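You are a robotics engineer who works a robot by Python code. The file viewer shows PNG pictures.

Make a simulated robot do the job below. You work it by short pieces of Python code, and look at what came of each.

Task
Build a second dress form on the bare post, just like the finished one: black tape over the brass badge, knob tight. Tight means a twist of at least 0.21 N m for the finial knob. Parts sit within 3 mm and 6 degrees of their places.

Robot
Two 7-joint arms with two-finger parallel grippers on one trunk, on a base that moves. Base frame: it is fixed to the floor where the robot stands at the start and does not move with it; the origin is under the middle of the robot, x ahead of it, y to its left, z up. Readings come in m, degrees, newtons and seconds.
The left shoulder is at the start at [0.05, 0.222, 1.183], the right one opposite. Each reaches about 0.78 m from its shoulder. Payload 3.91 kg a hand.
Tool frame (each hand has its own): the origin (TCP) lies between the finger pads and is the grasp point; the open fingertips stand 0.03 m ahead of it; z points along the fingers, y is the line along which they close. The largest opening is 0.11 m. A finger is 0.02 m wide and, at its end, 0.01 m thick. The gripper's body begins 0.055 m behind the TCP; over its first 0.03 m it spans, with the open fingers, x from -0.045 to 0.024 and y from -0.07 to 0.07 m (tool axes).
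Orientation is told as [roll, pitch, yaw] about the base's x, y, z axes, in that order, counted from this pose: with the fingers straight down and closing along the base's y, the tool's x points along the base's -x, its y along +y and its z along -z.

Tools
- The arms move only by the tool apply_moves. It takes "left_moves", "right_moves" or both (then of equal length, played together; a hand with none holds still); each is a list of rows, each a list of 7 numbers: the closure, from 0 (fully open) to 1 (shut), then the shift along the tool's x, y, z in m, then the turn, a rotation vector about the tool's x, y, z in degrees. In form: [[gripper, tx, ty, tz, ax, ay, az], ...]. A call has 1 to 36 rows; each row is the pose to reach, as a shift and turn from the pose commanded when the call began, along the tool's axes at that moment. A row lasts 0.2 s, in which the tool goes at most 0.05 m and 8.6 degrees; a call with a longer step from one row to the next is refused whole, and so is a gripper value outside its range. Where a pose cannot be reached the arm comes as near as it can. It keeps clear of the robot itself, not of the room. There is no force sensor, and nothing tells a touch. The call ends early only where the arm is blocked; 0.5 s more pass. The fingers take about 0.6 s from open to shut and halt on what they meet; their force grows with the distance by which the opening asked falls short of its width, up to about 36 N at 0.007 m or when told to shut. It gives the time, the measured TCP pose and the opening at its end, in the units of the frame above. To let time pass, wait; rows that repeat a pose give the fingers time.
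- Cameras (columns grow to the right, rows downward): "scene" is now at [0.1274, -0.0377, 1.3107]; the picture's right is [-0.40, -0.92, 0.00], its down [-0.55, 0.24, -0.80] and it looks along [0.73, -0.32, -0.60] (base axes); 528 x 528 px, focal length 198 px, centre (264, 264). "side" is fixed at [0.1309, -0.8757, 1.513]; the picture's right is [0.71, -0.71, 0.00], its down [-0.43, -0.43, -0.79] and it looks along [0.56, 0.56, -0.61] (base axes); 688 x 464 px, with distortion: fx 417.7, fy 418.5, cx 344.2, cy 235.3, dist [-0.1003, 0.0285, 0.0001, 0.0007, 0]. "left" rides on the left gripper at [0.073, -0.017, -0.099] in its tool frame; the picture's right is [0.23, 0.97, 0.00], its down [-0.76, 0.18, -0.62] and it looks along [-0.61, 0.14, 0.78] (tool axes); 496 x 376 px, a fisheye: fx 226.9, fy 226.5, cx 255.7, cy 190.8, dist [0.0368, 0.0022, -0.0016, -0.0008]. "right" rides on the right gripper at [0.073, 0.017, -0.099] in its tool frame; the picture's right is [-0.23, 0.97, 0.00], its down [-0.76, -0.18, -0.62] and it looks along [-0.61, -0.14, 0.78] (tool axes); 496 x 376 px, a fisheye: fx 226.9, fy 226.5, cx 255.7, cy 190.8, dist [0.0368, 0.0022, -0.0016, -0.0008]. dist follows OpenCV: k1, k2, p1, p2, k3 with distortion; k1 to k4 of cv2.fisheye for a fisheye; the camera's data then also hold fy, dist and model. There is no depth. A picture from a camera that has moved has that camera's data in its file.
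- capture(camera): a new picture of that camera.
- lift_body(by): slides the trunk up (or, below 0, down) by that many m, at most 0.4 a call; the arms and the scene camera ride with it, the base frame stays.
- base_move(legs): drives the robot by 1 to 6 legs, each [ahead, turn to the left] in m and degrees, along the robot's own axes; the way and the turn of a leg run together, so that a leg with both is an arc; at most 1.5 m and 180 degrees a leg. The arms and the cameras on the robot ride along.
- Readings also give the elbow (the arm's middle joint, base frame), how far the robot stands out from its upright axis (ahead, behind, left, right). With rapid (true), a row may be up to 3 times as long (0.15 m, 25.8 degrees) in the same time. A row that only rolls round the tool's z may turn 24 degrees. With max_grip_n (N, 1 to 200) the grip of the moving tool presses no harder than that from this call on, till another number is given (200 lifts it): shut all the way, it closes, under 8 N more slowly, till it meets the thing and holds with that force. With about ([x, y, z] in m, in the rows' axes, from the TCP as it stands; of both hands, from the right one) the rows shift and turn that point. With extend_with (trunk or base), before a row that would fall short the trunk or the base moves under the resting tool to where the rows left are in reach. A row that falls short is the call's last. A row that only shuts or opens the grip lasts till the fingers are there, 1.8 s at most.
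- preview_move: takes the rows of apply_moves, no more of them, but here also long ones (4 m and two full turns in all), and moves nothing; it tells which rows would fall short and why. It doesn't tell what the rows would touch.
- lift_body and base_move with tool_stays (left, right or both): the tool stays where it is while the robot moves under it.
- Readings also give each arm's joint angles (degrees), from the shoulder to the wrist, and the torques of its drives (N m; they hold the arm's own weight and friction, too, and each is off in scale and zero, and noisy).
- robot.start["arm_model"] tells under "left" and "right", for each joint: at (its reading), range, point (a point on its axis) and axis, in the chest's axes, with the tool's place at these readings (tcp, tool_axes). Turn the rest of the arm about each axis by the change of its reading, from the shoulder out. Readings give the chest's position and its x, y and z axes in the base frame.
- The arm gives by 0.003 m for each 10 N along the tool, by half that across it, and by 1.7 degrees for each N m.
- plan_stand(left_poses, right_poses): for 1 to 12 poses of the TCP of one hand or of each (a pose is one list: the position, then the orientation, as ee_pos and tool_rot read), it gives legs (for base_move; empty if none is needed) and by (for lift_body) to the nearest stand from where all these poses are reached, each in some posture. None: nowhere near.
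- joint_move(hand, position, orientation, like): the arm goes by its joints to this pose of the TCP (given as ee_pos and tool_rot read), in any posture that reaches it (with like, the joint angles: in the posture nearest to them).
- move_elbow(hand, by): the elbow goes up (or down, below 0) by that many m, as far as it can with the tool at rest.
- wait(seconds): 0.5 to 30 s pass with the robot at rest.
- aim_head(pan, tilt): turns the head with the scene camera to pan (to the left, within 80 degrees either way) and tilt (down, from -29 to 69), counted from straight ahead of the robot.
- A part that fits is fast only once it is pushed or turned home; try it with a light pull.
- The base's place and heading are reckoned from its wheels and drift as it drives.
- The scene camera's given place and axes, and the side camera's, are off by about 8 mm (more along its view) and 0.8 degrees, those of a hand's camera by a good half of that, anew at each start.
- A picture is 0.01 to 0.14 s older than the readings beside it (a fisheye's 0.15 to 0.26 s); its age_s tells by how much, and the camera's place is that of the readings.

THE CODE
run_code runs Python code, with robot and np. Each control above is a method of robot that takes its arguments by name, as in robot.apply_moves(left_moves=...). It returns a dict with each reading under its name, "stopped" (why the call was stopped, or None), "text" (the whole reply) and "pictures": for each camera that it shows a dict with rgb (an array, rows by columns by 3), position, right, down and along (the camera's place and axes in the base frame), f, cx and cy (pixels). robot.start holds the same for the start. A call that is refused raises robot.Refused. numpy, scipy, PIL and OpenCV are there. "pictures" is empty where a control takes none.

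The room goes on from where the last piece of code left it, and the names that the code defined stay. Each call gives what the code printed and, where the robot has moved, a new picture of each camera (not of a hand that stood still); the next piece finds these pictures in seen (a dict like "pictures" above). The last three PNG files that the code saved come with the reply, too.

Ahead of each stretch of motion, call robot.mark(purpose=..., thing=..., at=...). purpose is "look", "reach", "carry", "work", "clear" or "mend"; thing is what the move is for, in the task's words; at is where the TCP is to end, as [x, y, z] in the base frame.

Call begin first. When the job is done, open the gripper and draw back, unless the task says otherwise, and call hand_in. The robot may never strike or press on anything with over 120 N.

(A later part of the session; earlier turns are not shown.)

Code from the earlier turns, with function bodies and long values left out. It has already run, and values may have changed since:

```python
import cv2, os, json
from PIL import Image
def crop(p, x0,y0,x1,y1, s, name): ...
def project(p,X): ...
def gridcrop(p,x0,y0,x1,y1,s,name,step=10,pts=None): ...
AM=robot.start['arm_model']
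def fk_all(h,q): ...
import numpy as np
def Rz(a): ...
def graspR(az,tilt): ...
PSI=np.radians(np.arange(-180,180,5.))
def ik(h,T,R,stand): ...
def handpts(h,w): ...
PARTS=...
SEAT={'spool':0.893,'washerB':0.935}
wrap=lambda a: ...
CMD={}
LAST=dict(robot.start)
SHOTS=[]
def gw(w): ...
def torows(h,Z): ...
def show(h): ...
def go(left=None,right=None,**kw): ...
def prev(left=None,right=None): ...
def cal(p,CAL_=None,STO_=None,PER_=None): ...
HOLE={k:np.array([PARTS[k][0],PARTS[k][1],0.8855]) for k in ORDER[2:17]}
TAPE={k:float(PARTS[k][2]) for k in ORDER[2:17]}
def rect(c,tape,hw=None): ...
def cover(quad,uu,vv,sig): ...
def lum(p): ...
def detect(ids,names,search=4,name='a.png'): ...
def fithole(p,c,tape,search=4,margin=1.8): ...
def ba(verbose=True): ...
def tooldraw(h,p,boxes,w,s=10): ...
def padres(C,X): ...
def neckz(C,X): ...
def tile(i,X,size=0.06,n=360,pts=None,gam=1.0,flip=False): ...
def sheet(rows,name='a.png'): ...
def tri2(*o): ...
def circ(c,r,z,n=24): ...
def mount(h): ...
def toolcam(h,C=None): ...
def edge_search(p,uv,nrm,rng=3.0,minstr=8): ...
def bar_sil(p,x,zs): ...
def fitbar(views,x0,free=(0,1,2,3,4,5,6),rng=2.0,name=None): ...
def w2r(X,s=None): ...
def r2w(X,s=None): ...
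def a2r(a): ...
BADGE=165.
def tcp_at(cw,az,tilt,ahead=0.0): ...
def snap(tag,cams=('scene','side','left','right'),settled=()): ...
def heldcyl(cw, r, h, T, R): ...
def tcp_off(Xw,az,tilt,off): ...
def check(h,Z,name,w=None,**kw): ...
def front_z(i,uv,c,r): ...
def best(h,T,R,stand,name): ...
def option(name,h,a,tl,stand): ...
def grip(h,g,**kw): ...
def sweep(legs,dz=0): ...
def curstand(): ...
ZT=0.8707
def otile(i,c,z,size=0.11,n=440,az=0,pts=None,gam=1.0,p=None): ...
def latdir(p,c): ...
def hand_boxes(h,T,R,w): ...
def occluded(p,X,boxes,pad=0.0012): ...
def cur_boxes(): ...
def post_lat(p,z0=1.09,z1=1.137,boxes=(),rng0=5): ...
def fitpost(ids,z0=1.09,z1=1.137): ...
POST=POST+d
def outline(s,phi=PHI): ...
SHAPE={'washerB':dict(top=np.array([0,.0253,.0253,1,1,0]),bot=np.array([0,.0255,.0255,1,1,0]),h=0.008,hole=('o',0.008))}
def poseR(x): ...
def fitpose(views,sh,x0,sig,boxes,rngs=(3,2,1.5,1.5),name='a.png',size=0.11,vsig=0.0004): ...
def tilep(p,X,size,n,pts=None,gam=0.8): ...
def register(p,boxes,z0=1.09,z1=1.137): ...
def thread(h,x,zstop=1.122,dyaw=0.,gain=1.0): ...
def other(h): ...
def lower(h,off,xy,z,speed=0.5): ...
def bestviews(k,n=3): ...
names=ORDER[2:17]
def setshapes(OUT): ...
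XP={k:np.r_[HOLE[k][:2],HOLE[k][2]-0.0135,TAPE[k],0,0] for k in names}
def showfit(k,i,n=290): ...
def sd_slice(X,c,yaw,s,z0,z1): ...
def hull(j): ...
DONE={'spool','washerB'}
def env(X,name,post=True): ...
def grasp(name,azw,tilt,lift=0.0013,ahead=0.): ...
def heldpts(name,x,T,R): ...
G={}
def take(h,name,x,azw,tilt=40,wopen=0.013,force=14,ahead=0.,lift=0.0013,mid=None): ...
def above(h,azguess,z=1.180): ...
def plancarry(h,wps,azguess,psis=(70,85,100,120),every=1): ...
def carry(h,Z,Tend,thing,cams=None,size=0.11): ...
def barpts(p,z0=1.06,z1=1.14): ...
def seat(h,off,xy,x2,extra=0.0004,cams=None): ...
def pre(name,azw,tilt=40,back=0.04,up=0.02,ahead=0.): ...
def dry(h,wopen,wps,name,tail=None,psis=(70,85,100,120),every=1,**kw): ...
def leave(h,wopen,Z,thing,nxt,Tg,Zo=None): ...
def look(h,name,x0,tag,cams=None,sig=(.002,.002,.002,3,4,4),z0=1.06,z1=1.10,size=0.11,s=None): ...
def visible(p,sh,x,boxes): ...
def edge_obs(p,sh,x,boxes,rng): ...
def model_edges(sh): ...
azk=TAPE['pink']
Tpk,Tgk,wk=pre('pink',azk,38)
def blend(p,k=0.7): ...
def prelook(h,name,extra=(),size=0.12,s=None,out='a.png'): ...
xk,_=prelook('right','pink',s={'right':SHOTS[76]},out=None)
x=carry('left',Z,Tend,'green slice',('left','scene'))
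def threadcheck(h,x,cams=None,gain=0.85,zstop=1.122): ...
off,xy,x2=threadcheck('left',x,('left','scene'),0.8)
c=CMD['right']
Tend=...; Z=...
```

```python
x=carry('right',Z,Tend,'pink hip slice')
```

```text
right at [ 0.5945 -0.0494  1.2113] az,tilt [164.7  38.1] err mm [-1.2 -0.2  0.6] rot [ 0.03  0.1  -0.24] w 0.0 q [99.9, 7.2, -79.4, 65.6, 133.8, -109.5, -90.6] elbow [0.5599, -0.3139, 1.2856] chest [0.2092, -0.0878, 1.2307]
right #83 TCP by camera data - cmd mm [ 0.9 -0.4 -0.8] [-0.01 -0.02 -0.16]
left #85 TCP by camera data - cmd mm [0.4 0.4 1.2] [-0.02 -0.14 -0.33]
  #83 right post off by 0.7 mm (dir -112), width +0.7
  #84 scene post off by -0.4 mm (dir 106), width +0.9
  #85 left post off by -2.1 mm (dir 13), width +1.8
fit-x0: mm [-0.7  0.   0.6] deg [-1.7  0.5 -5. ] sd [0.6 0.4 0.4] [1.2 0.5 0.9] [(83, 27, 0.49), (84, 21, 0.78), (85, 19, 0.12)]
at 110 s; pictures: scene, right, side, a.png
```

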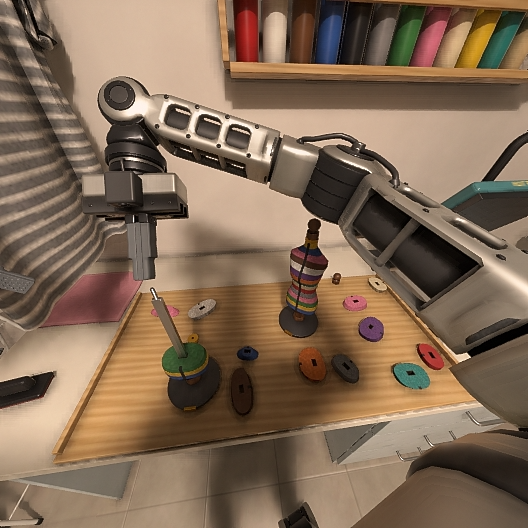

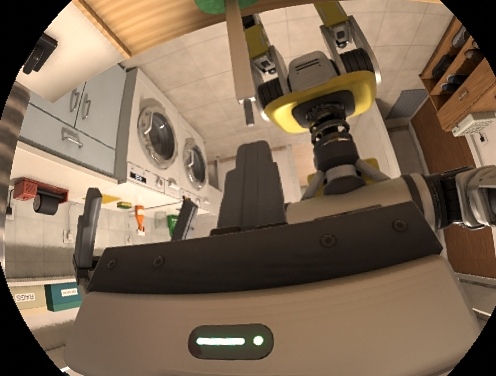

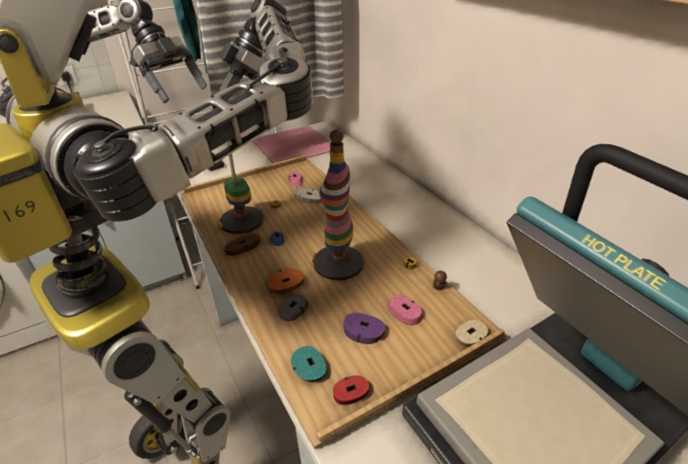

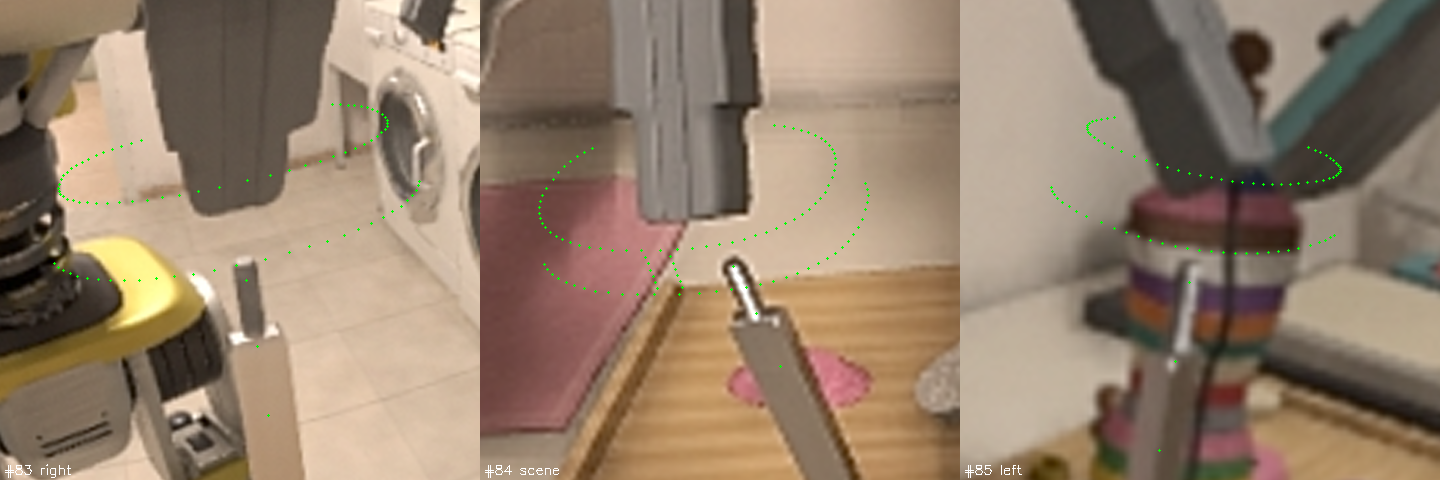

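```python
s=snap('pink slipped',('side','scene'))
xk2=fitpose([cal(p) for p in s.values()],SHAPE['pink'],XP['pink'],(.005,.005,.0003,8,.2,.2),[],rngs=(4,3,2,1.5,1.5),size=0.14,name='b.png')
sheet([[otile(i,HOLE['pink'],0.8842,0.13,480,az=TAPE['pink']) for i in (40,s['side']['id'],s['scene']['id'])]])
crop(seen['side'],370,280,450,340,10,'c.png')
```

```text
fit-x0: mm [-3.1  1.4 -0. ] deg [-0.1 -0.  -0. ] sd [0.6 0.6 0.3] [1.1 0.2 0.2] [(86, 124, 0.11), (87, 90, 0.18)]
at 110 s; pictures: b.png, a.png, c.png
```

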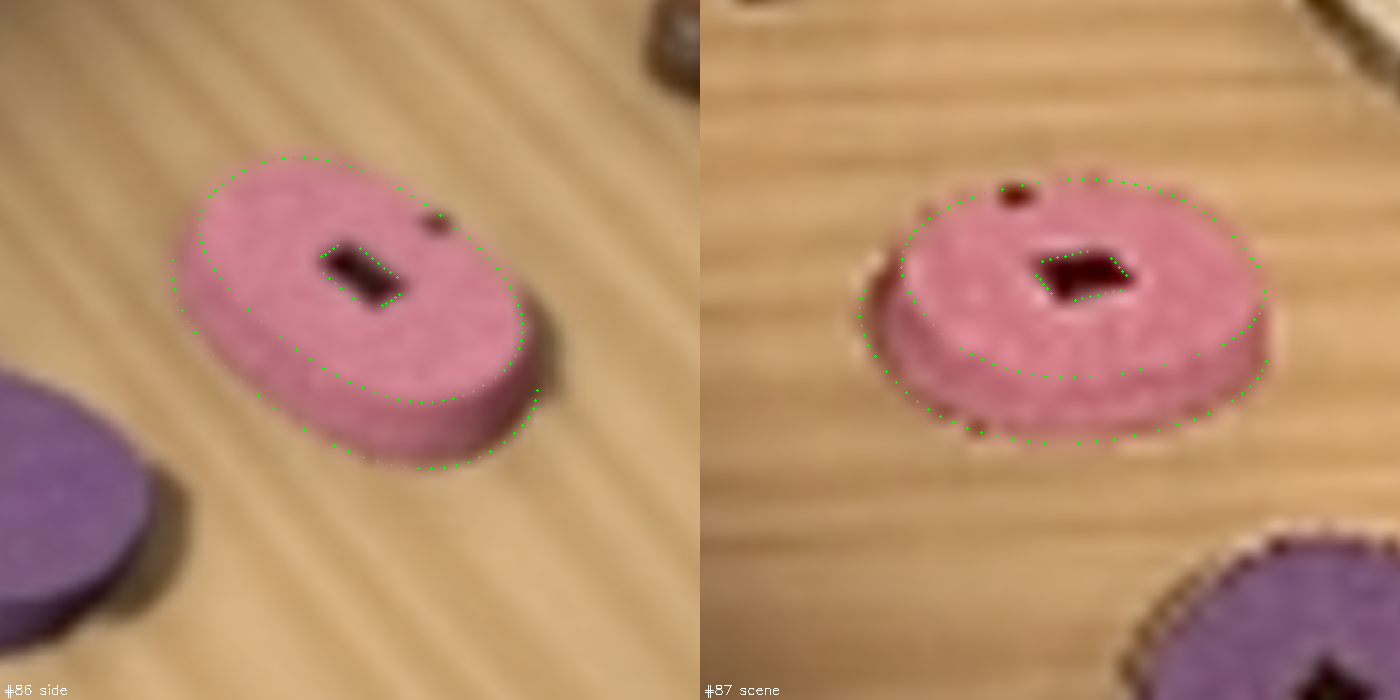

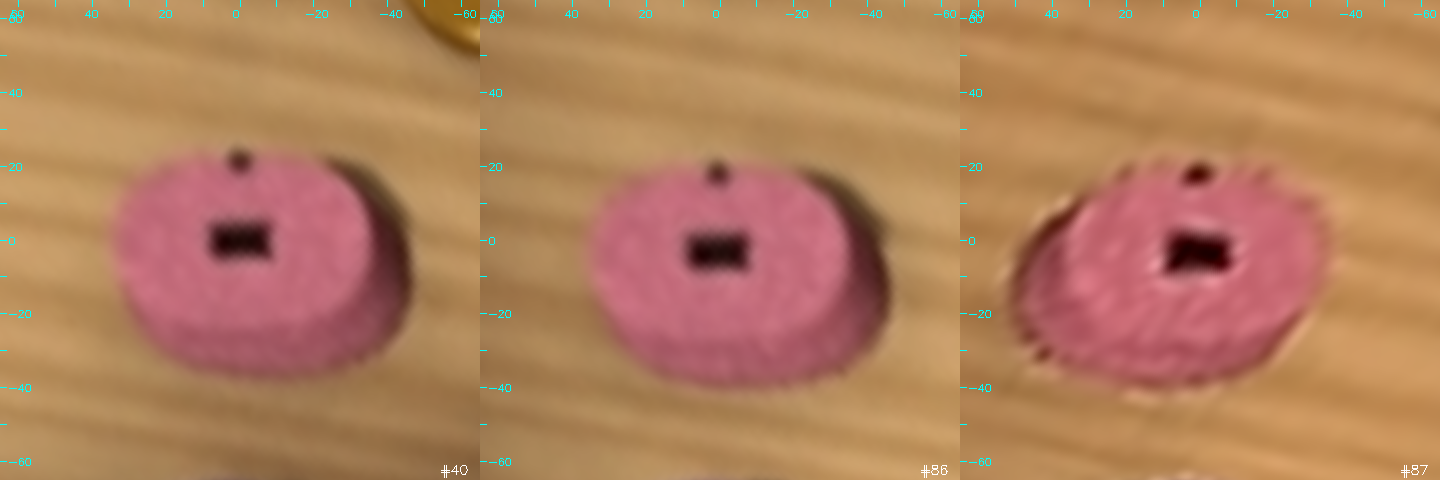

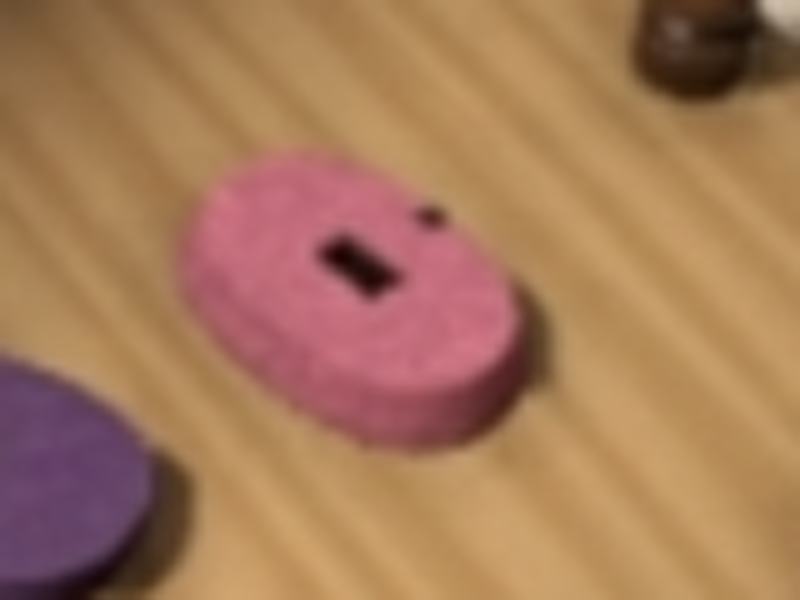

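```python
XP['pink']=xk2.copy(); XP['pink'][2]=ZT; XP['pink'][4:]=0; PARTS['pink']=(xk2[0],xk2[1],xk2[3])+PARTS['pink'][3:]
def armframes(h,q=None):
    q=LAST[h+'_joint angles'] if q is None else q; Pj,Aj,T,R=fk_all(h,q); st=curstand(); B=Rz(np.radians(st[2]))[0]; o=np.array([st[0],st[1],st[3]])
    return Pj@B.T+o,Aj@B.T,T@B.T+o,B@R
def cylpts(c,a,r,hl,n=16):
    u=np.cross(a,[0.3,0.2,1]); u/=np.linalg.norm(u); v=np.cross(a,u); t=np.linspace(0,2*np.pi,n,endpoint=False); R_=r*(np.outer(np.cos(t),u)+np.outer(np.sin(t),v))
    return np.vstack([c+R_+a*s*hl for s in (-1,0,1)])
def armpts(Pj,Aj):
    W=Pj[5]; f=Pj[5]-Pj[4]; f/=np.linalg.norm(f); a6=Aj[5]; b=np.cross(f,a6)
    fore=np.array([W-f*d+a6*s*0.04+b*t*0.03 for d in np.linspace(0.02,0.2,10) for s in(-1,0,1) for t in(-1,0,1) if s or t])
    return np.vstack([cylpts(W,a6,0.032,0.042),fore,cylpts(Pj[3],Aj[3],0.052,0.046),cylpts(Pj[4]-f*0.03,f,0.048,0.03)])
Pj,Aj,T,R=armframes('right'); c=CMD['right']; print(T-c['T'])
Hp=np.vstack(handpts('right',0.0))@c['R'].T+c['T']; Ap=armpts(Pj+(c['T']-T),Aj)
sl=snap('model',('left',),settled=('left',))
a=gridcrop(cal(s['scene']),70,60,400,300,4,None,50,project(cal(s['scene']),r2w(np.vstack([Ap,Hp])))); Image.fromarray(a).save('a.png')
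b=gridcrop(cal(s['side']),100,0,340,200,5,None,50,project(cal(s['side']),r2w(np.vstack([Ap])))); Image.fromarray(b).save('b.png')
q=blend(SHOTS[57]); 
p=cal(SHOTS[58]); cl=SHOTS[57]['cmd']; Hl=np.vstack(handpts('left',0.059))@cl['R'].T+cl['T']
p=cal(SHOTS[61]); cl=SHOTS[60]['cmd']; Hl=np.vstack(handpts('left',0.059)[:1])@cl['R'].T+cl['T']
p=cal(SHOTS[54]); p=cal(SHOTS[48]); cl=SHOTS[47]['cmd']; Hl=np.vstack(handpts('right',0.05)[:1])@cl['R'].T+cl['T']
gridcrop(p,90,50,290,310,4.5,'c.png',50,project(p,r2w(Hl)));
```

```text
[0.     0.0009 0.0001]
left #88 TCP by camera data - cmd mm [0.4 0.4 1.2] [-0.02 -0.14 -0.33]
at 110 s; pictures: a.png, b.png, c.png
```

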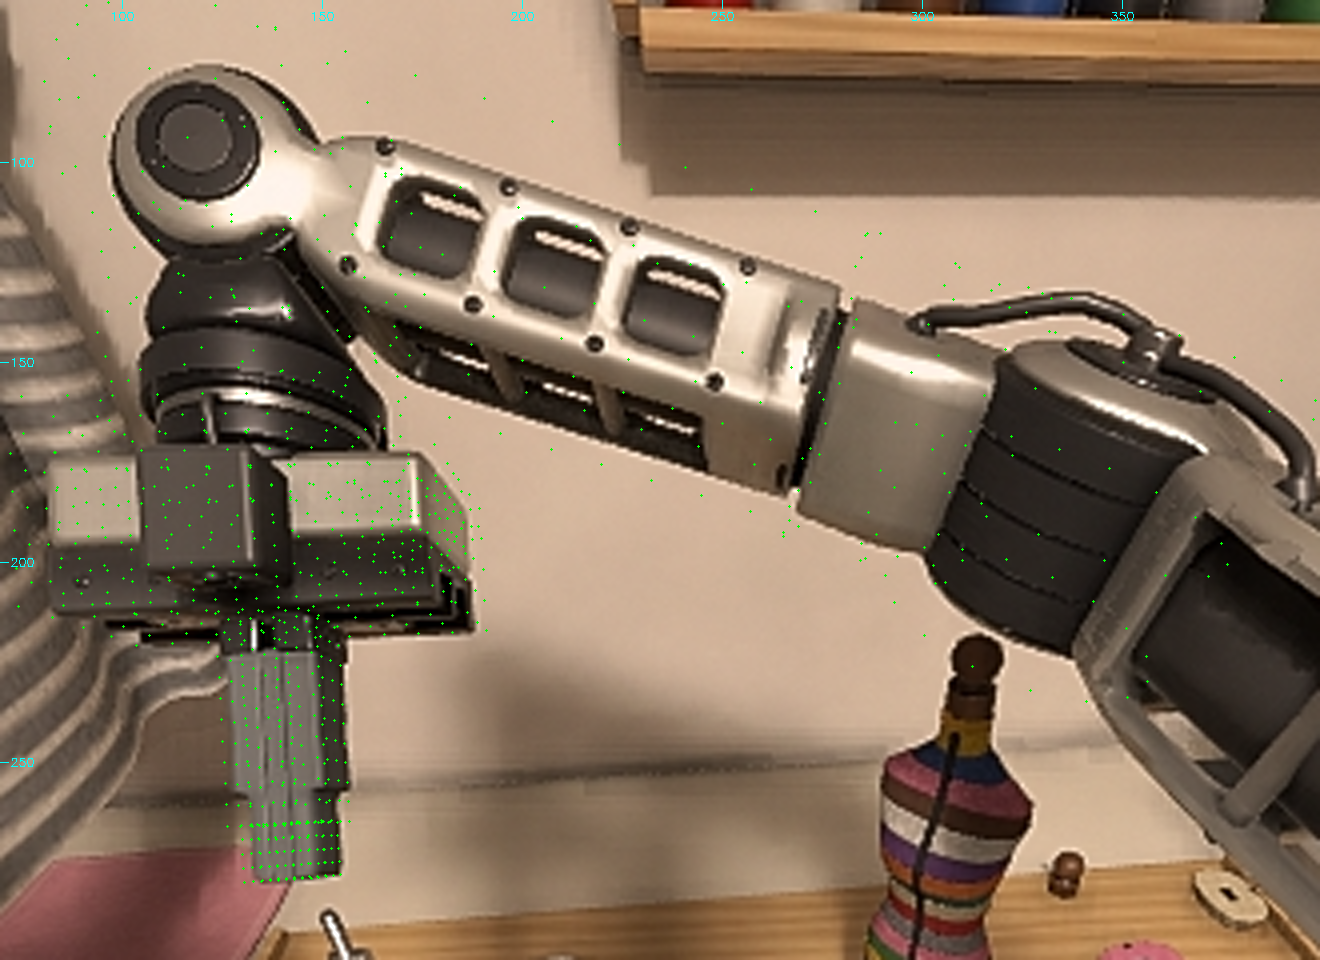

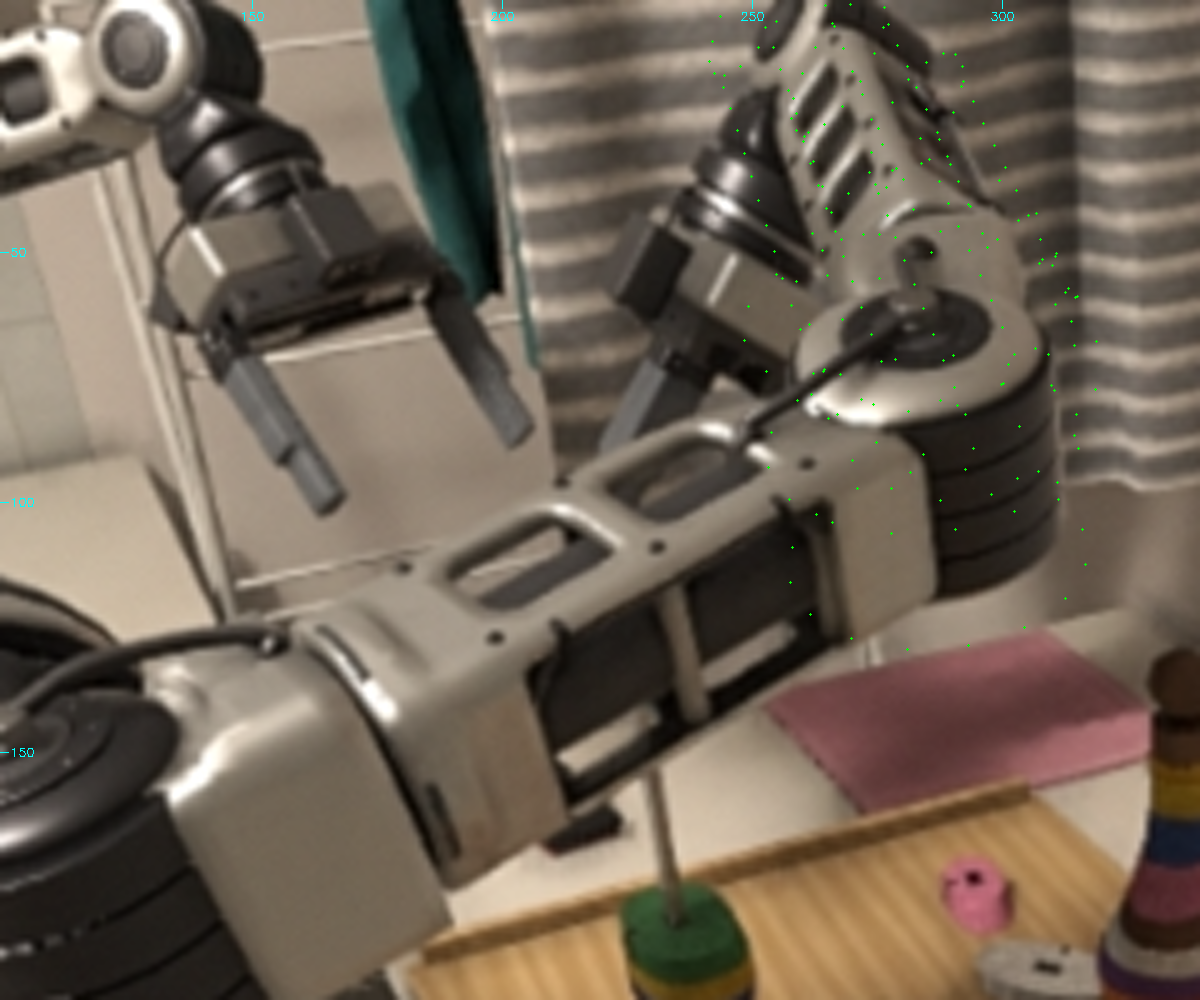

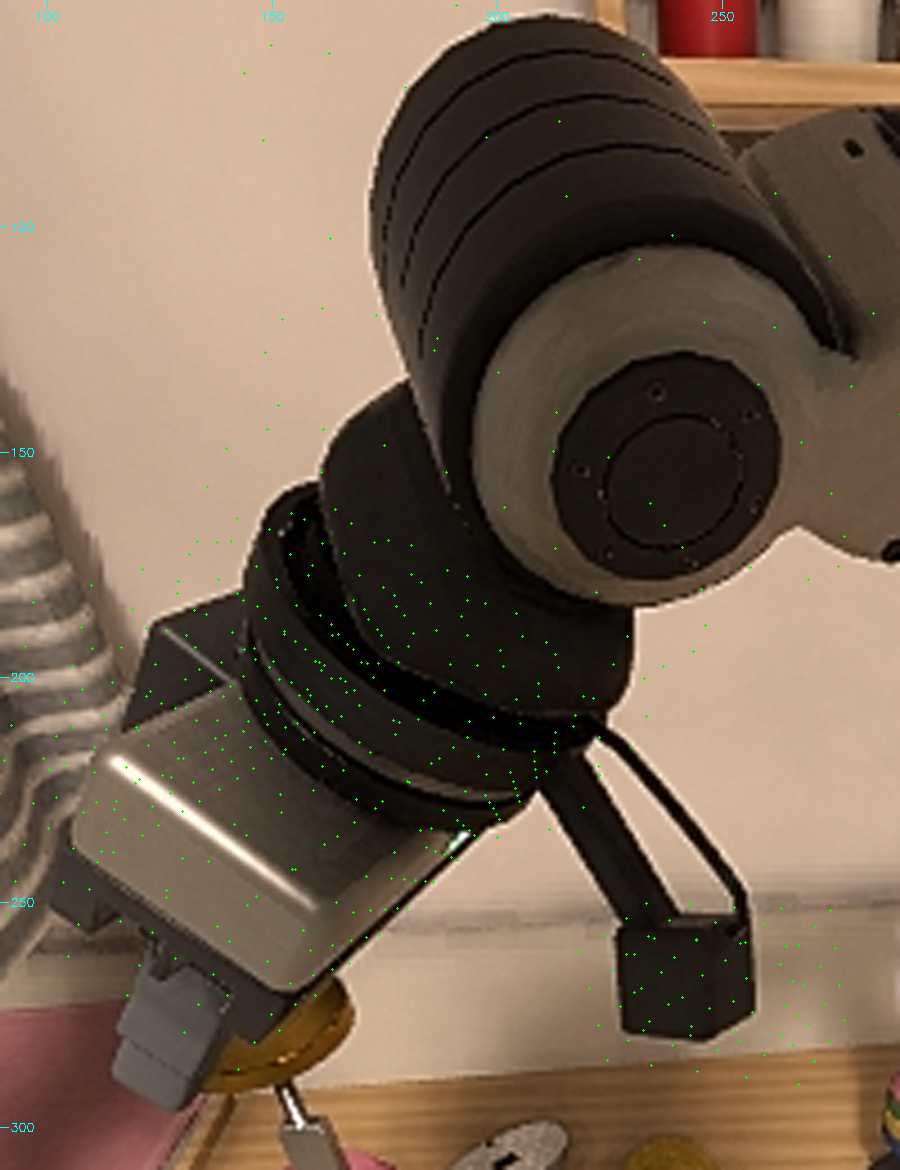

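```python
import inspect
s=snap('now',('scene','side','left','right'),settled=('left','right'))
Image.fromarray(cv2.resize(s['scene']['rgb'],None,fx=2,fy=2,interpolation=cv2.INTER_CUBIC)).save('a.png')
Image.fromarray(cv2.resize(s['side']['rgb'],None,fx=2,fy=2,interpolation=cv2.INTER_CUBIC)).save('b.png')
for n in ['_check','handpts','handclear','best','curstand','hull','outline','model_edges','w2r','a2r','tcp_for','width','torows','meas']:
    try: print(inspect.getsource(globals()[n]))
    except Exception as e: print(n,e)
print(names)
print(PARTS)
print(SHAPE['pink'],SHAPE['gray'])
```

```text
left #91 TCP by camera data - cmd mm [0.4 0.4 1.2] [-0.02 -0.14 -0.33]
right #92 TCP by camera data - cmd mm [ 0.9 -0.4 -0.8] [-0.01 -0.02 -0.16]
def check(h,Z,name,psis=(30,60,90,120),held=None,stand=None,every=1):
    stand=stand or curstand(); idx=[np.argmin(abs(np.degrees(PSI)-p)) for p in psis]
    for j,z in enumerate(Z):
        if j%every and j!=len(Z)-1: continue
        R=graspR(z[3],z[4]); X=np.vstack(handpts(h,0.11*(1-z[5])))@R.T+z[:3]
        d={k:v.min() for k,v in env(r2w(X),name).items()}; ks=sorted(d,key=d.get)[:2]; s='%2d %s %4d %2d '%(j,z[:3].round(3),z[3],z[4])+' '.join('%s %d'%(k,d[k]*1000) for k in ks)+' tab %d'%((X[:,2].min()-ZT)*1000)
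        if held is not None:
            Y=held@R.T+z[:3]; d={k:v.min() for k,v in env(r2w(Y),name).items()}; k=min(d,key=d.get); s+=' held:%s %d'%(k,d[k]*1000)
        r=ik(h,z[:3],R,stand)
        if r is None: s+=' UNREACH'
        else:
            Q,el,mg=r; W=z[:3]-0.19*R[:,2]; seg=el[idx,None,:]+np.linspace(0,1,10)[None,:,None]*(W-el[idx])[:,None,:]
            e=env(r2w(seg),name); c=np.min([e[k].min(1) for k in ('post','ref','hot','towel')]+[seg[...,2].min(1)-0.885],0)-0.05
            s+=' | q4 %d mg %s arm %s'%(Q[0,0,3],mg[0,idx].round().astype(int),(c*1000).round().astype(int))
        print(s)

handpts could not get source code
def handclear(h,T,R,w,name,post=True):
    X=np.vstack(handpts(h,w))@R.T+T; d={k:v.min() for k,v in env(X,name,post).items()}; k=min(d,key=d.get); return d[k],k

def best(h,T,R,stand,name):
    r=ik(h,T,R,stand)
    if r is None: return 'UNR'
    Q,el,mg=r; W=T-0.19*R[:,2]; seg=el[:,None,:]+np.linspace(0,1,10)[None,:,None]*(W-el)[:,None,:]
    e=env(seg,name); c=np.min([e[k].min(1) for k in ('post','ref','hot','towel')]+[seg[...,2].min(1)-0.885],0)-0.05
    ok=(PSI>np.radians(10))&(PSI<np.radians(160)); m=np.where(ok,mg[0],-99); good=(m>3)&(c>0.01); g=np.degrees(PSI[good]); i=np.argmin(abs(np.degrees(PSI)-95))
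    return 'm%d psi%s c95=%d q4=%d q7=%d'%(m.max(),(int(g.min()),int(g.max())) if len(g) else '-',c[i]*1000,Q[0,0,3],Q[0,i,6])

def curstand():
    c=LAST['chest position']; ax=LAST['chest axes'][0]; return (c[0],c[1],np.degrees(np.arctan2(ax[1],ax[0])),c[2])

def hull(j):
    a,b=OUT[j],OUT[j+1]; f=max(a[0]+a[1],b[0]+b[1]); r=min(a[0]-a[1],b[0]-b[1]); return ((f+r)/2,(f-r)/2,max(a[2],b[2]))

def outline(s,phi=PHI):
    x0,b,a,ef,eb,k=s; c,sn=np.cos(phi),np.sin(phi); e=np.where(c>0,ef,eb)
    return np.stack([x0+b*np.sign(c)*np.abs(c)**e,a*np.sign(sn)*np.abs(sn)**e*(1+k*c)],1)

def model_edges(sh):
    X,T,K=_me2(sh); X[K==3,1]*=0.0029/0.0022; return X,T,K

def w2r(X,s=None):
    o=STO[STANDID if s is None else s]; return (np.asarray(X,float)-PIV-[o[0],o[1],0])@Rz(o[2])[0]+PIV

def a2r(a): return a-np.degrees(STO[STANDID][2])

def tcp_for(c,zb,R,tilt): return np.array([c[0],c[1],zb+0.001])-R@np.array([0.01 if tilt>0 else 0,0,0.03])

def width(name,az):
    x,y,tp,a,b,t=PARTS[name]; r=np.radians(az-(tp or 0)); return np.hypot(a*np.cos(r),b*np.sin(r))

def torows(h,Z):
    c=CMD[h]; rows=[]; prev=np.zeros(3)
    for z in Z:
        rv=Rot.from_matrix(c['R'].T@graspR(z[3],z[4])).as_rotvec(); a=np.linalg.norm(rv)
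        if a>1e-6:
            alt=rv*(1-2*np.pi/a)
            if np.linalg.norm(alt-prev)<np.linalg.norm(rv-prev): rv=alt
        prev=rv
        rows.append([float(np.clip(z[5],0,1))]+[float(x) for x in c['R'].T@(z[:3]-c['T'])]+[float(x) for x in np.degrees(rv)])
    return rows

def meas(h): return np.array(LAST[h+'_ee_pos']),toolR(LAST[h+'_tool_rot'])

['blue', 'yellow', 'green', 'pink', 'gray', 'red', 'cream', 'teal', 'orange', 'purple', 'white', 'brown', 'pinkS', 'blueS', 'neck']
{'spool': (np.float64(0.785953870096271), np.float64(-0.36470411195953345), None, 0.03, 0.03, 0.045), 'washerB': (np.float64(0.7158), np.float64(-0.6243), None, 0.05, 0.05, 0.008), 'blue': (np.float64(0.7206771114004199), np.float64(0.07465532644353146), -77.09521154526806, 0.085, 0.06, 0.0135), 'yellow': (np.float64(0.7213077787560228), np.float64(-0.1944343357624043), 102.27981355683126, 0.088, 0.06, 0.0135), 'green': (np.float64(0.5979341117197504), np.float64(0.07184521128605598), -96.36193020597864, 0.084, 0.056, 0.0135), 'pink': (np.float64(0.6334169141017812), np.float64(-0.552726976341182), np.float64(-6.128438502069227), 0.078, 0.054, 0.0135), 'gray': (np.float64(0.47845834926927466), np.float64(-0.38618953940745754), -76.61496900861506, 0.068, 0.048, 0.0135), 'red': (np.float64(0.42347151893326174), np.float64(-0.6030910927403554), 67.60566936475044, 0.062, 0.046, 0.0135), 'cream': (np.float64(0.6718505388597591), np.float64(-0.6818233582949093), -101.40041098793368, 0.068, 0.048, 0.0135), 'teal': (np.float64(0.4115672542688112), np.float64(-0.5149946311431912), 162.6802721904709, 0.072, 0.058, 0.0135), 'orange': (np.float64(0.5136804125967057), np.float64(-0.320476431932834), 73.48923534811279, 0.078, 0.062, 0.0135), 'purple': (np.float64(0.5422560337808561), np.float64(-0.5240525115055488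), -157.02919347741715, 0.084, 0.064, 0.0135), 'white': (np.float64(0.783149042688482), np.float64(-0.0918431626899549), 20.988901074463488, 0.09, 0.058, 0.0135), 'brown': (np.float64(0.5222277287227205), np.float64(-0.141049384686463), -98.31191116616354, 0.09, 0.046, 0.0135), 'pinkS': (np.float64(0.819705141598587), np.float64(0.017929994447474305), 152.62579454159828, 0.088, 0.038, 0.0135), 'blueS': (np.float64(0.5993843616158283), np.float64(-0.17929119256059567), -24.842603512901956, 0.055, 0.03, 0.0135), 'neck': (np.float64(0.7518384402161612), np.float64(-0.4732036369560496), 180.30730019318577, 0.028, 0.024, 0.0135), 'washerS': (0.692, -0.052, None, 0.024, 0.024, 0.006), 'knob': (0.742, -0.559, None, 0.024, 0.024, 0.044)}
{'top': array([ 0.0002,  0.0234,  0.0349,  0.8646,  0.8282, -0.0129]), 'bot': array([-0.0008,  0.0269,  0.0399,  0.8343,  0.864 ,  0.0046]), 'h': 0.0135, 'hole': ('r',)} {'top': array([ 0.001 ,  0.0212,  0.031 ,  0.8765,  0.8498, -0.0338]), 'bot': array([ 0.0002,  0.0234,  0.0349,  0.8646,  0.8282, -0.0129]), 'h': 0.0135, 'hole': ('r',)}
at 110 s; pictures: a.png, b.png
```

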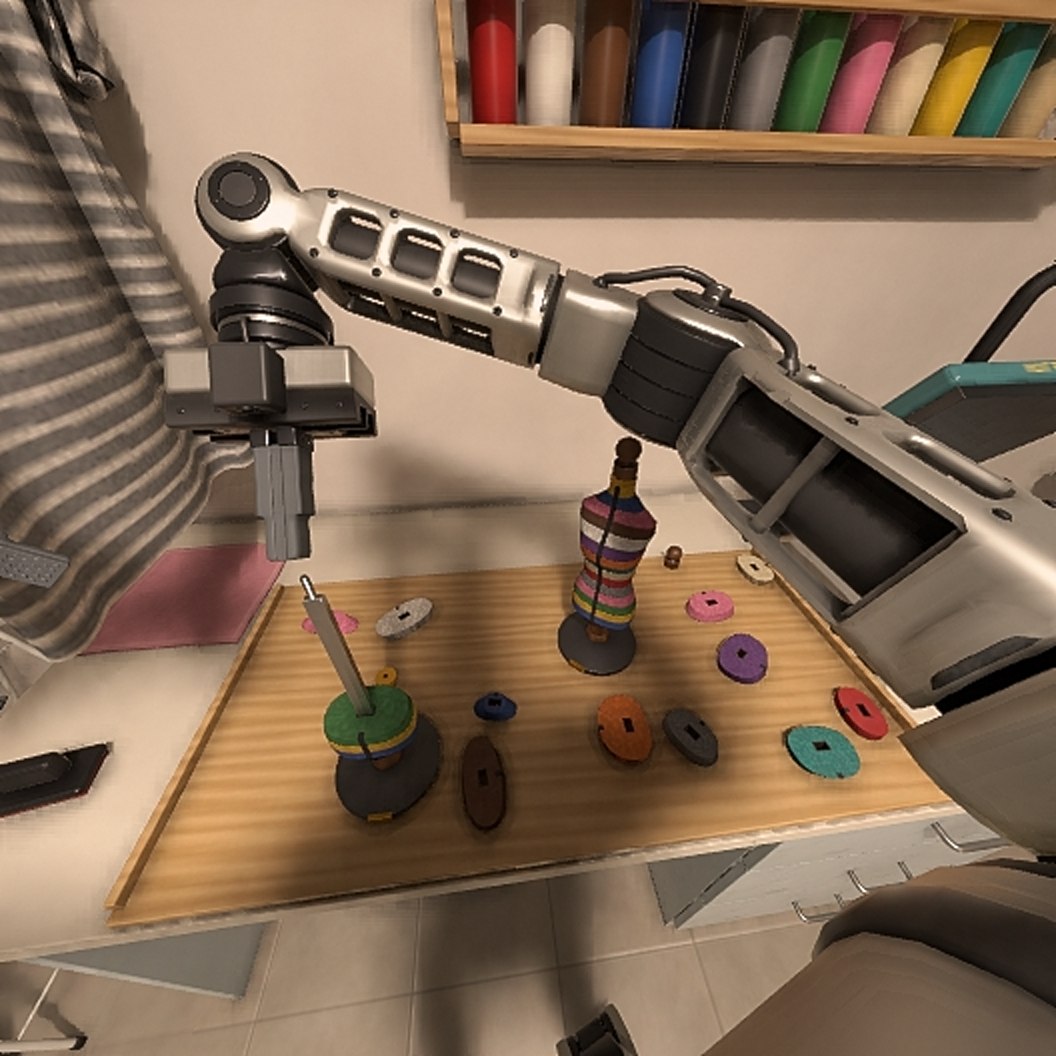

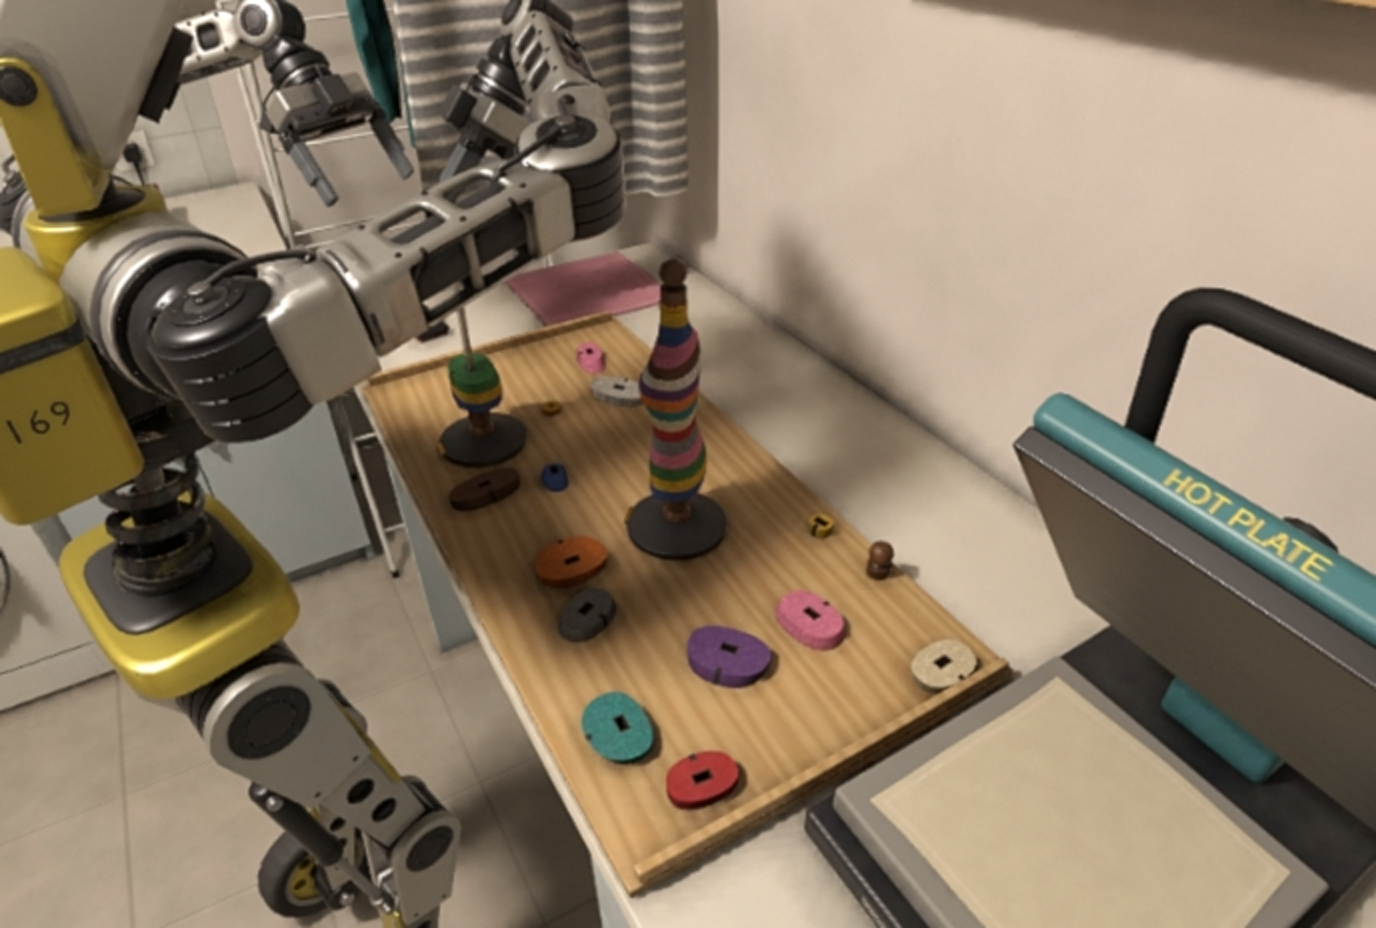

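```python
for p in SHOTS[30:]:
    if p['cam'] in CMD: print(p['id'],p['cam'],p['tag'],p.get('w'),np.round(p['cmd']['T'],4) if 'cmd' in p else '', round(p['cmd']['g'],2) if 'cmd' in p else '')
for k in names:
    s=SHAPE[k]; t,b=s['top'],s['bot']
    print(k,'long',np.degrees(np.arctan((b[2]-t[2])/.0135)).round(1),'front',np.degrees(np.arctan((b[0]+b[1]-t[0]-t[1])/.0135)).round(1),'back',np.degrees(np.arctan((-b[0]+b[1]+t[0]-t[1])/.0135)).round(1),'bot',b[:3].round(4),'top',t[:3].round(4))
```

```text
30 left spool in 0.1102 [0.5344 0.2387 1.2491] 0.0
31 right spool seat 0.0281 [ 0.567  -0.0602  0.9286] 1.0
33 left spool seat 0.1102 [0.5344 0.2387 1.2491] 0.0
37 left after spool 0.1102 [0.51  0.175 1.2  ] 0.0
38 right after spool 0.0646 [ 0.52  -0.36   1.225] 0.41
41 left B 0.1102 [0.5998 0.1009 1.2501] 0.0
42 right B 0.0646 [ 0.6284 -0.432   1.2751] 0.41
43 right washerB pre 0.0612 [ 0.682  -0.6158  0.9519] 0.46
45 right washerB gripped 0.051 [ 0.7063 -0.6248  0.9015] 1.0
47 right washerB above 0.0505 [ 0.5791 -0.0564  1.2108] 1.0
49 left washerB above 0.1102 [0.5998 0.1009 1.2501] 0.0
50 right washerB in 0.0505 [ 0.5771 -0.0559  1.1525] 1.0
52 left washerB in 0.1102 [0.5998 0.1009 1.2501] 0.0
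53 right washerB seat 0.0507 [ 0.5771 -0.0556  0.9657] 1.0
55 left blue pre 0.075 [0.6852 0.0701 0.9519] 0.33
57 left blue above 0.0588 [ 0.5909 -0.0356  1.2105] 1.0
59 right blue above 0.0676 [ 0.578 -0.21   1.215] 0.38
60 left blue in 0.0588 [ 0.5891 -0.0365  1.1534] 1.0
62 left blue seat 0.0588 [ 0.5893 -0.0362  0.9738] 1.0
64 left yellow pre 0.1009 [ 0.7156 -0.1584  0.9519] 0.08
65 left yellow above 0.0867 [ 0.5747 -0.0435  1.2107] 1.0
67 right yellow above 0.0946 [ 0.578 -0.215  1.215] 0.14
68 left yellow above 0.0867 [ 0.5747 -0.0435  1.2107] 1.0
70 right yellow above 0.0946 [ 0.578 -0.215  1.215] 0.14
71 left yellow in 0.0867 [ 0.5737 -0.044   1.152 ] 1.0
72 right yellow in 0.0946 [ 0.578 -0.215  1.215] 0.14
73 left yellow seat 0.0867 [ 0.5736 -0.044   0.9859] 1.0
74 right yellow seat 0.0946 [ 0.578 -0.215  1.215] 0.14
75 left green pre 0.0727 [0.5691 0.0786 0.9492] 0.35
76 right pink pre 0.0937 [ 0.6035 -0.5494  0.9531] 0.16
77 left green above 0.0571 [ 0.5905 -0.0355  1.2102] 1.0
79 left green in 0.0571 [ 0.5889 -0.0376  1.1522] 1.0
81 left green seat 0.0571 [ 0.589  -0.0377  0.9992] 1.0
83 right pink above 0.0 [ 0.5957 -0.0492  1.2107] 1.0
85 left pink above 0.1004 [0.56 0.1  1.21] 0.09
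88 left model 0.1004 [0.56 0.1  1.21] 0.09
91 left now 0.1004 [0.56 0.1  1.21] 0.09
92 right now 0.0 [ 0.5957 -0.0492  1.2107] 1.0
blue long -8.7 front -4.4 back -19.8 bot [-0.0012  0.0271  0.0418] top [-0.0031  0.0301  0.0439]
yellow long 4.4 front 0.7 back 4.4 bot [-0.0031  0.0301  0.0439] top [-0.0027  0.0295  0.0429]
green long 12.3 front 2.7 back 18.2 bot [-0.0027  0.0295  0.0429] top [-0.0008  0.0269  0.0399]
pink long 20.3 front 10.3 back 18.6 bot [-0.0008  0.0269  0.0399] top [0.0002 0.0234 0.0349]
gray long 16.2 front 6.0 back 12.6 bot [0.0002 0.0234 0.0349] top [0.001  0.0212 0.031 ]
red long 0.7 front -3.9 back 0.3 bot [0.001  0.0212 0.031 ] top [0.0015 0.0216 0.0308]
cream long -12.1 front -10.4 back -8.1 bot [0.0015 0.0216 0.0308] top [0.0018 0.0238 0.0337]
teal long -11.2 front -31.2 back -3.6 bot [0.0018 0.0238 0.0337] top [0.0055 0.0283 0.0364]
orange long -10.1 front -10.2 back -4.6 bot [0.0055 0.0283 0.0364] top [0.0062 0.0301 0.0388]
purple long -8.4 front 18.6 back -3.8 bot [0.0062 0.0301 0.0388] top [0.0034 0.0283 0.0408]
white long -13.9 front 32.2 back 2.7 bot [0.0034 0.0283 0.0408] top [-0.0005  0.0237  0.0442]
brown long -1.8 front 17.0 back 14.2 bot [-0.0005  0.0237  0.0442] top [-0.0008  0.0199  0.0446]
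pinkS long 51.2 front 15.5 back 16.2 bot [-0.0008  0.0199  0.0446] top [-0.0008  0.0161  0.0278]
blueS long 48.0 front 13.8 back 19.7 bot [-0.0008  0.0161  0.0278] top [0.     0.012  0.0128]
neck long 4.7 front 3.0 back 3.0 bot [0.     0.012  0.0128] top [0.     0.0113 0.0117]
at 110 s; pictures: none, as the robot has not moved
```

```python
print(AM['right']['range'], np.degrees(PSI)[[0,1,-1]])
st=curstand(); print(st)
def cylp(c,a,r,hl,n=16,m=3):
    a=a/np.linalg.norm(a); u=np.cross(a,[0.3,0.5,0.81]); u/=np.linalg.norm(u); v=np.cross(a,u); ph=np.linspace(0,2*np.pi,n,endpoint=False)
    ringp=np.outer(np.cos(ph),u)+np.outer(np.sin(ph),v)
    return np.vstack([c+a*s*hl+r*ringp for s in np.linspace(-1,1,m)]+[c+a*s*hl+0.5*r*ringp[::2] for s in (-1,1)])
def arm2(Pj,Aj):
    W=Pj[5]; E=Pj[3]; f=Pj[5]-Pj[4]; f/=np.linalg.norm(f); a6=Aj[5]; b=np.cross(f,a6); L=np.linalg.norm(W-E)
    fore=np.array([W-f*d+a6*s*0.037+b*t*0.027 for d in np.linspace(0.02,L-0.04,14) for s in(-1,0,1) for t in(-1,0,1) if s or t])
    u=E-Pj[1]; Lu=np.linalg.norm(u); u/=Lu; a4=Aj[3]; b2=np.cross(u,a4)
    upper=np.array([E-u*d+a4*s*0.042+b2*t*0.04 for d in np.linspace(0.03,Lu-0.04,10) for s in(-1,0,1) for t in(-1,0,1) if s or t])
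    return dict(wrist=cylp(W,a6,0.030,0.040),fore=fore,elbow=cylp(E,Aj[3],0.046,0.042),upper=upper)
def armclear(h,T,R,name,psis=(50,70,85,100,120),stand=None):
    r=ik(h,T,R,stand or curstand())
    if r is None: return 'UNREACH'
    Q,el,mg=r; out=[]
    for ps in psis:
        i=np.argmin(abs(np.degrees(PSI)-ps)); b=np.argmax(mg[:,i]) if False else 0
        Pj,Aj,_,_=armframes(h,Q[b,i]); A=arm2(Pj,Aj); d={}
        for k,X in A.items():
            e=env(r2w(X),name)
            for kk in ('post','ref','hot','towel','stack'): d[k+'/'+kk]=e[kk].min()
        k=min(d,key=d.get); out.append('  psi%d mg%d %s %d q=%s'%(ps,mg[b,i],k,d[k]*1000,Q[b,i].round().astype(int).tolist()))
    return '\n'.join(out)
def opt2(name,h,a,tl,ahead=0.,psis=(50,70,85,100,120)):
    T,w,_=grasp(name,a,tl,ahead=ahead); R=graspR(a2r(a),tl); off=R.T@(w2r(XP[name][:3])-T); b=wrap(a+BADGE-XP[name][3]); Rb=graspR(a2r(b),tl)
    print('=====',name,h,a,'>',round(b),'tilt',tl,'w',round(w,4))
    for tag,Tt,Rt,ww in (('pick',T,R,w+0.013),('above',tcp_off([*POST,1.18],a2r(b),tl,off),Rb,w),('seat',tcp_off([*POST,SEAT[name]],a2r(b),tl,off),Rb,w+0.013)):
        X=np.vstack(handpts(h,ww))@Rt.T+Tt; d={k:v.min() for k,v in env(r2w(X),name).items()}; ks=sorted(d,key=d.get)[:3]
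        print(tag,Tt.round(3),'hand',[(k,int(d[k]*1000)) for k in ks]); print(armclear(h,Tt,Rt,name,psis))
opt2('pink','right',-96,36,0.003)
opt2('pink','right',84,38)
opt2('gray','right',13.4,38)
```

```text
[[-66.0, 170.0], [-23.0, 147.0], [-147.0, 147.0], [2.0, 144.0], [-164.0, 164.0], [-115.0, 115.0], [-172.0, 172.0]] [-180. -175.  175.]
(0.2092, -0.0878, np.float64(2.120460203374242), 1.2307)
===== pink right -96 > 75 tilt 36 w 0.0539
pick [ 0.636 -0.539  0.902] hand [('ref', 0), ('purple', 16), ('knob', 50)]
  psi50 mg4 wrist/ref 1 q=[20, 42, -18, 92, 10, -111, 104]
  psi70 mg9 wrist/ref 1 q=[30, 54, -40, 92, 28, -106, 118]
  psi85 mg15 wrist/ref 1 q=[46, 61, -64, 92, 41, -100, 127]
  psi100 mg23 wrist/ref 1 q=[68, 63, -94, 92, 52, -92, 135]
  psi120 mg15 wrist/ref 3 q=[94, 57, -131, 92, 65, -79, 143]
above [ 0.582 -0.059  1.211] hand [('post', 28), ('ref', 173), ('stack', 198)]
  psi50 mg14 elbow/ref 20 q=[73, 17, -42, 116, 81, -100, 14]
  psi70 mg28 fore/ref 51 q=[87, 27, -59, 116, 91, -83, 15]
  psi85 mg28 fore/ref 102 q=[100, 33, -74, 116, 99, -71, 14]
  psi100 mg28 fore/ref 148 q=[115, 34, -90, 116, 108, -58, 11]
  psi120 mg28 fore/ref 189 q=[134, 31, -112, 116, 125, -43, 0]
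seat [ 0.582 -0.059  1.013] hand [('stack', 2), ('post', 3), ('pbase', 40)]
  psi50 mg23 fore/ref 57 q=[45, 26, -54, 120, 57, -81, 0]
  psi70 mg23 fore/ref 33 q=[62, 33, -74, 120, 65, -66, 9]
  psi85 mg23 fore/ref 38 q=[78, 35, -90, 120, 69, -54, 15]
  psi100 mg23 fore/ref 39 q=[93, 33, -107, 120, 72, -41, 21]
  psi120 mg21 fore/ref 67 q=[111, 26, -126, 120, 73, -25, 31]
===== pink right 84 > -105 tilt 38 w 0.0539
pick [ 0.634 -0.563  0.902] hand [('hot', -5), ('purple', 18), ('rim', 36)]
  psi50 mg13 wrist/hot -4 q=[24, 52, -1, 52, 82, -101, -107]
  psi70 mg22 wrist/hot -4 q=[27, 60, -21, 52, 100, -92, -107]
  psi85 mg29 wrist/hot -4 q=[35, 66, -42, 52, 114, -86, -109]
  psi100 mg34 wrist/hot -4 q=[49, 70, -68, 52, 128, -80, -113]
  psi120 mg16 wrist/hot -4 q=[74, 70, -110, 52, 147, -74, -119]
above [ 0.588 -0.036  1.211] hand [('post', 27), ('towel', 57), ('stack', 198)]
  psi50 mg-43 fore/post 74 q=[86, -25, -50, 56, 55, -158, 174]
  psi70 mg-34 wrist/towel 76 q=[94, -20, -65, 56, 80, -150, -178]
  psi85 mg-27 wrist/towel 76 q=[101, -18, -76, 56, 94, -143, -177]
  psi100 mg-20 wrist/towel 77 q=[108, -17, -87, 56, 106, -136, -179]
  psi120 mg-11 wrist/towel 79 q=[117, -17, -102, 56, 120, -127, 176]
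seat [ 0.588 -0.036  1.012] hand [('stack', 2), ('post', 4), ('pbase', 40)]
  psi50 mg-25 fore/post 3 q=[63, -18, -66, 61, 47, -140, 174]
  psi70 mg-16 fore/post 0 q=[73, -16, -81, 61, 70, -132, -178]
  psi85 mg-9 fore/post 3 q=[81, -15, -92, 61, 84, -124, -176]
  psi100 mg-4 fore/post 4 q=[88, -16, -103, 61, 97, -116, -176]
  psi120 mg-6 fore/post 17 q=[98, -20, -117, 61, 113, -106, -179]
===== gray right 13.4 > -105 tilt 38 w 0.0469
pick [ 0.47  -0.388  0.902] hand [('orange', 10), ('teal', 51), ('purple', 68)]
  psi50 mg1 wrist/ref 218 q=[-48, 14, 26, 142, 39, -62, -18]
  psi70 mg1 wrist/ref 225 q=[-56, 31, 22, 142, 35, -51, 1]
  psi85 mg1 wrist/ref 217 q=[-62, 44, 21, 142, 28, -43, 17]
  psi100 mg-4 wrist/ref 208 q=[-70, 57, 21, 142, 16, -38, 38]
  psi120 mg-24 wrist/ref 204 q=[-90, 74, 32, 142, -4, -36, 70]
above [ 0.587 -0.036  1.211] hand [('post', 25), ('towel', 57), ('stack', 198)]
  psi50 mg-43 fore/post 74 q=[85, -25, -50, 56, 56, -159, 174]
  psi70 mg-34 wrist/towel 76 q=[94, -20, -65, 56, 81, -150, -178]
  psi85 mg-27 wrist/towel 76 q=[101, -18, -76, 56, 94, -143, -177]
  psi100 mg-20 wrist/towel 77 q=[108, -17, -87, 56, 106, -136, -179]
  psi120 mg-11 wrist/towel 79 q=[117, -17, -102, 56, 120, -127, 176]
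seat [ 0.587 -0.036  1.026] hand [('post', 4), ('stack', 13), ('pbase', 54)]
  psi50 mg-26 fore/post 2 q=[64, -19, -66, 62, 49, -142, 175]
  psi70 mg-17 fore/post 0 q=[74, -16, -80, 62, 71, -133, -177]
  psi85 mg-10 fore/post 4 q=[82, -15, -91, 62, 86, -125, -175]
  psi100 mg-3 fore/post 7 q=[90, -16, -102, 62, 98, -118, -176]
  psi120 mg-6 fore/post 26 q=[100, -19, -116, 62, 114, -108, -179]
at 110 s; pictures: none, as the robot has not moved
```

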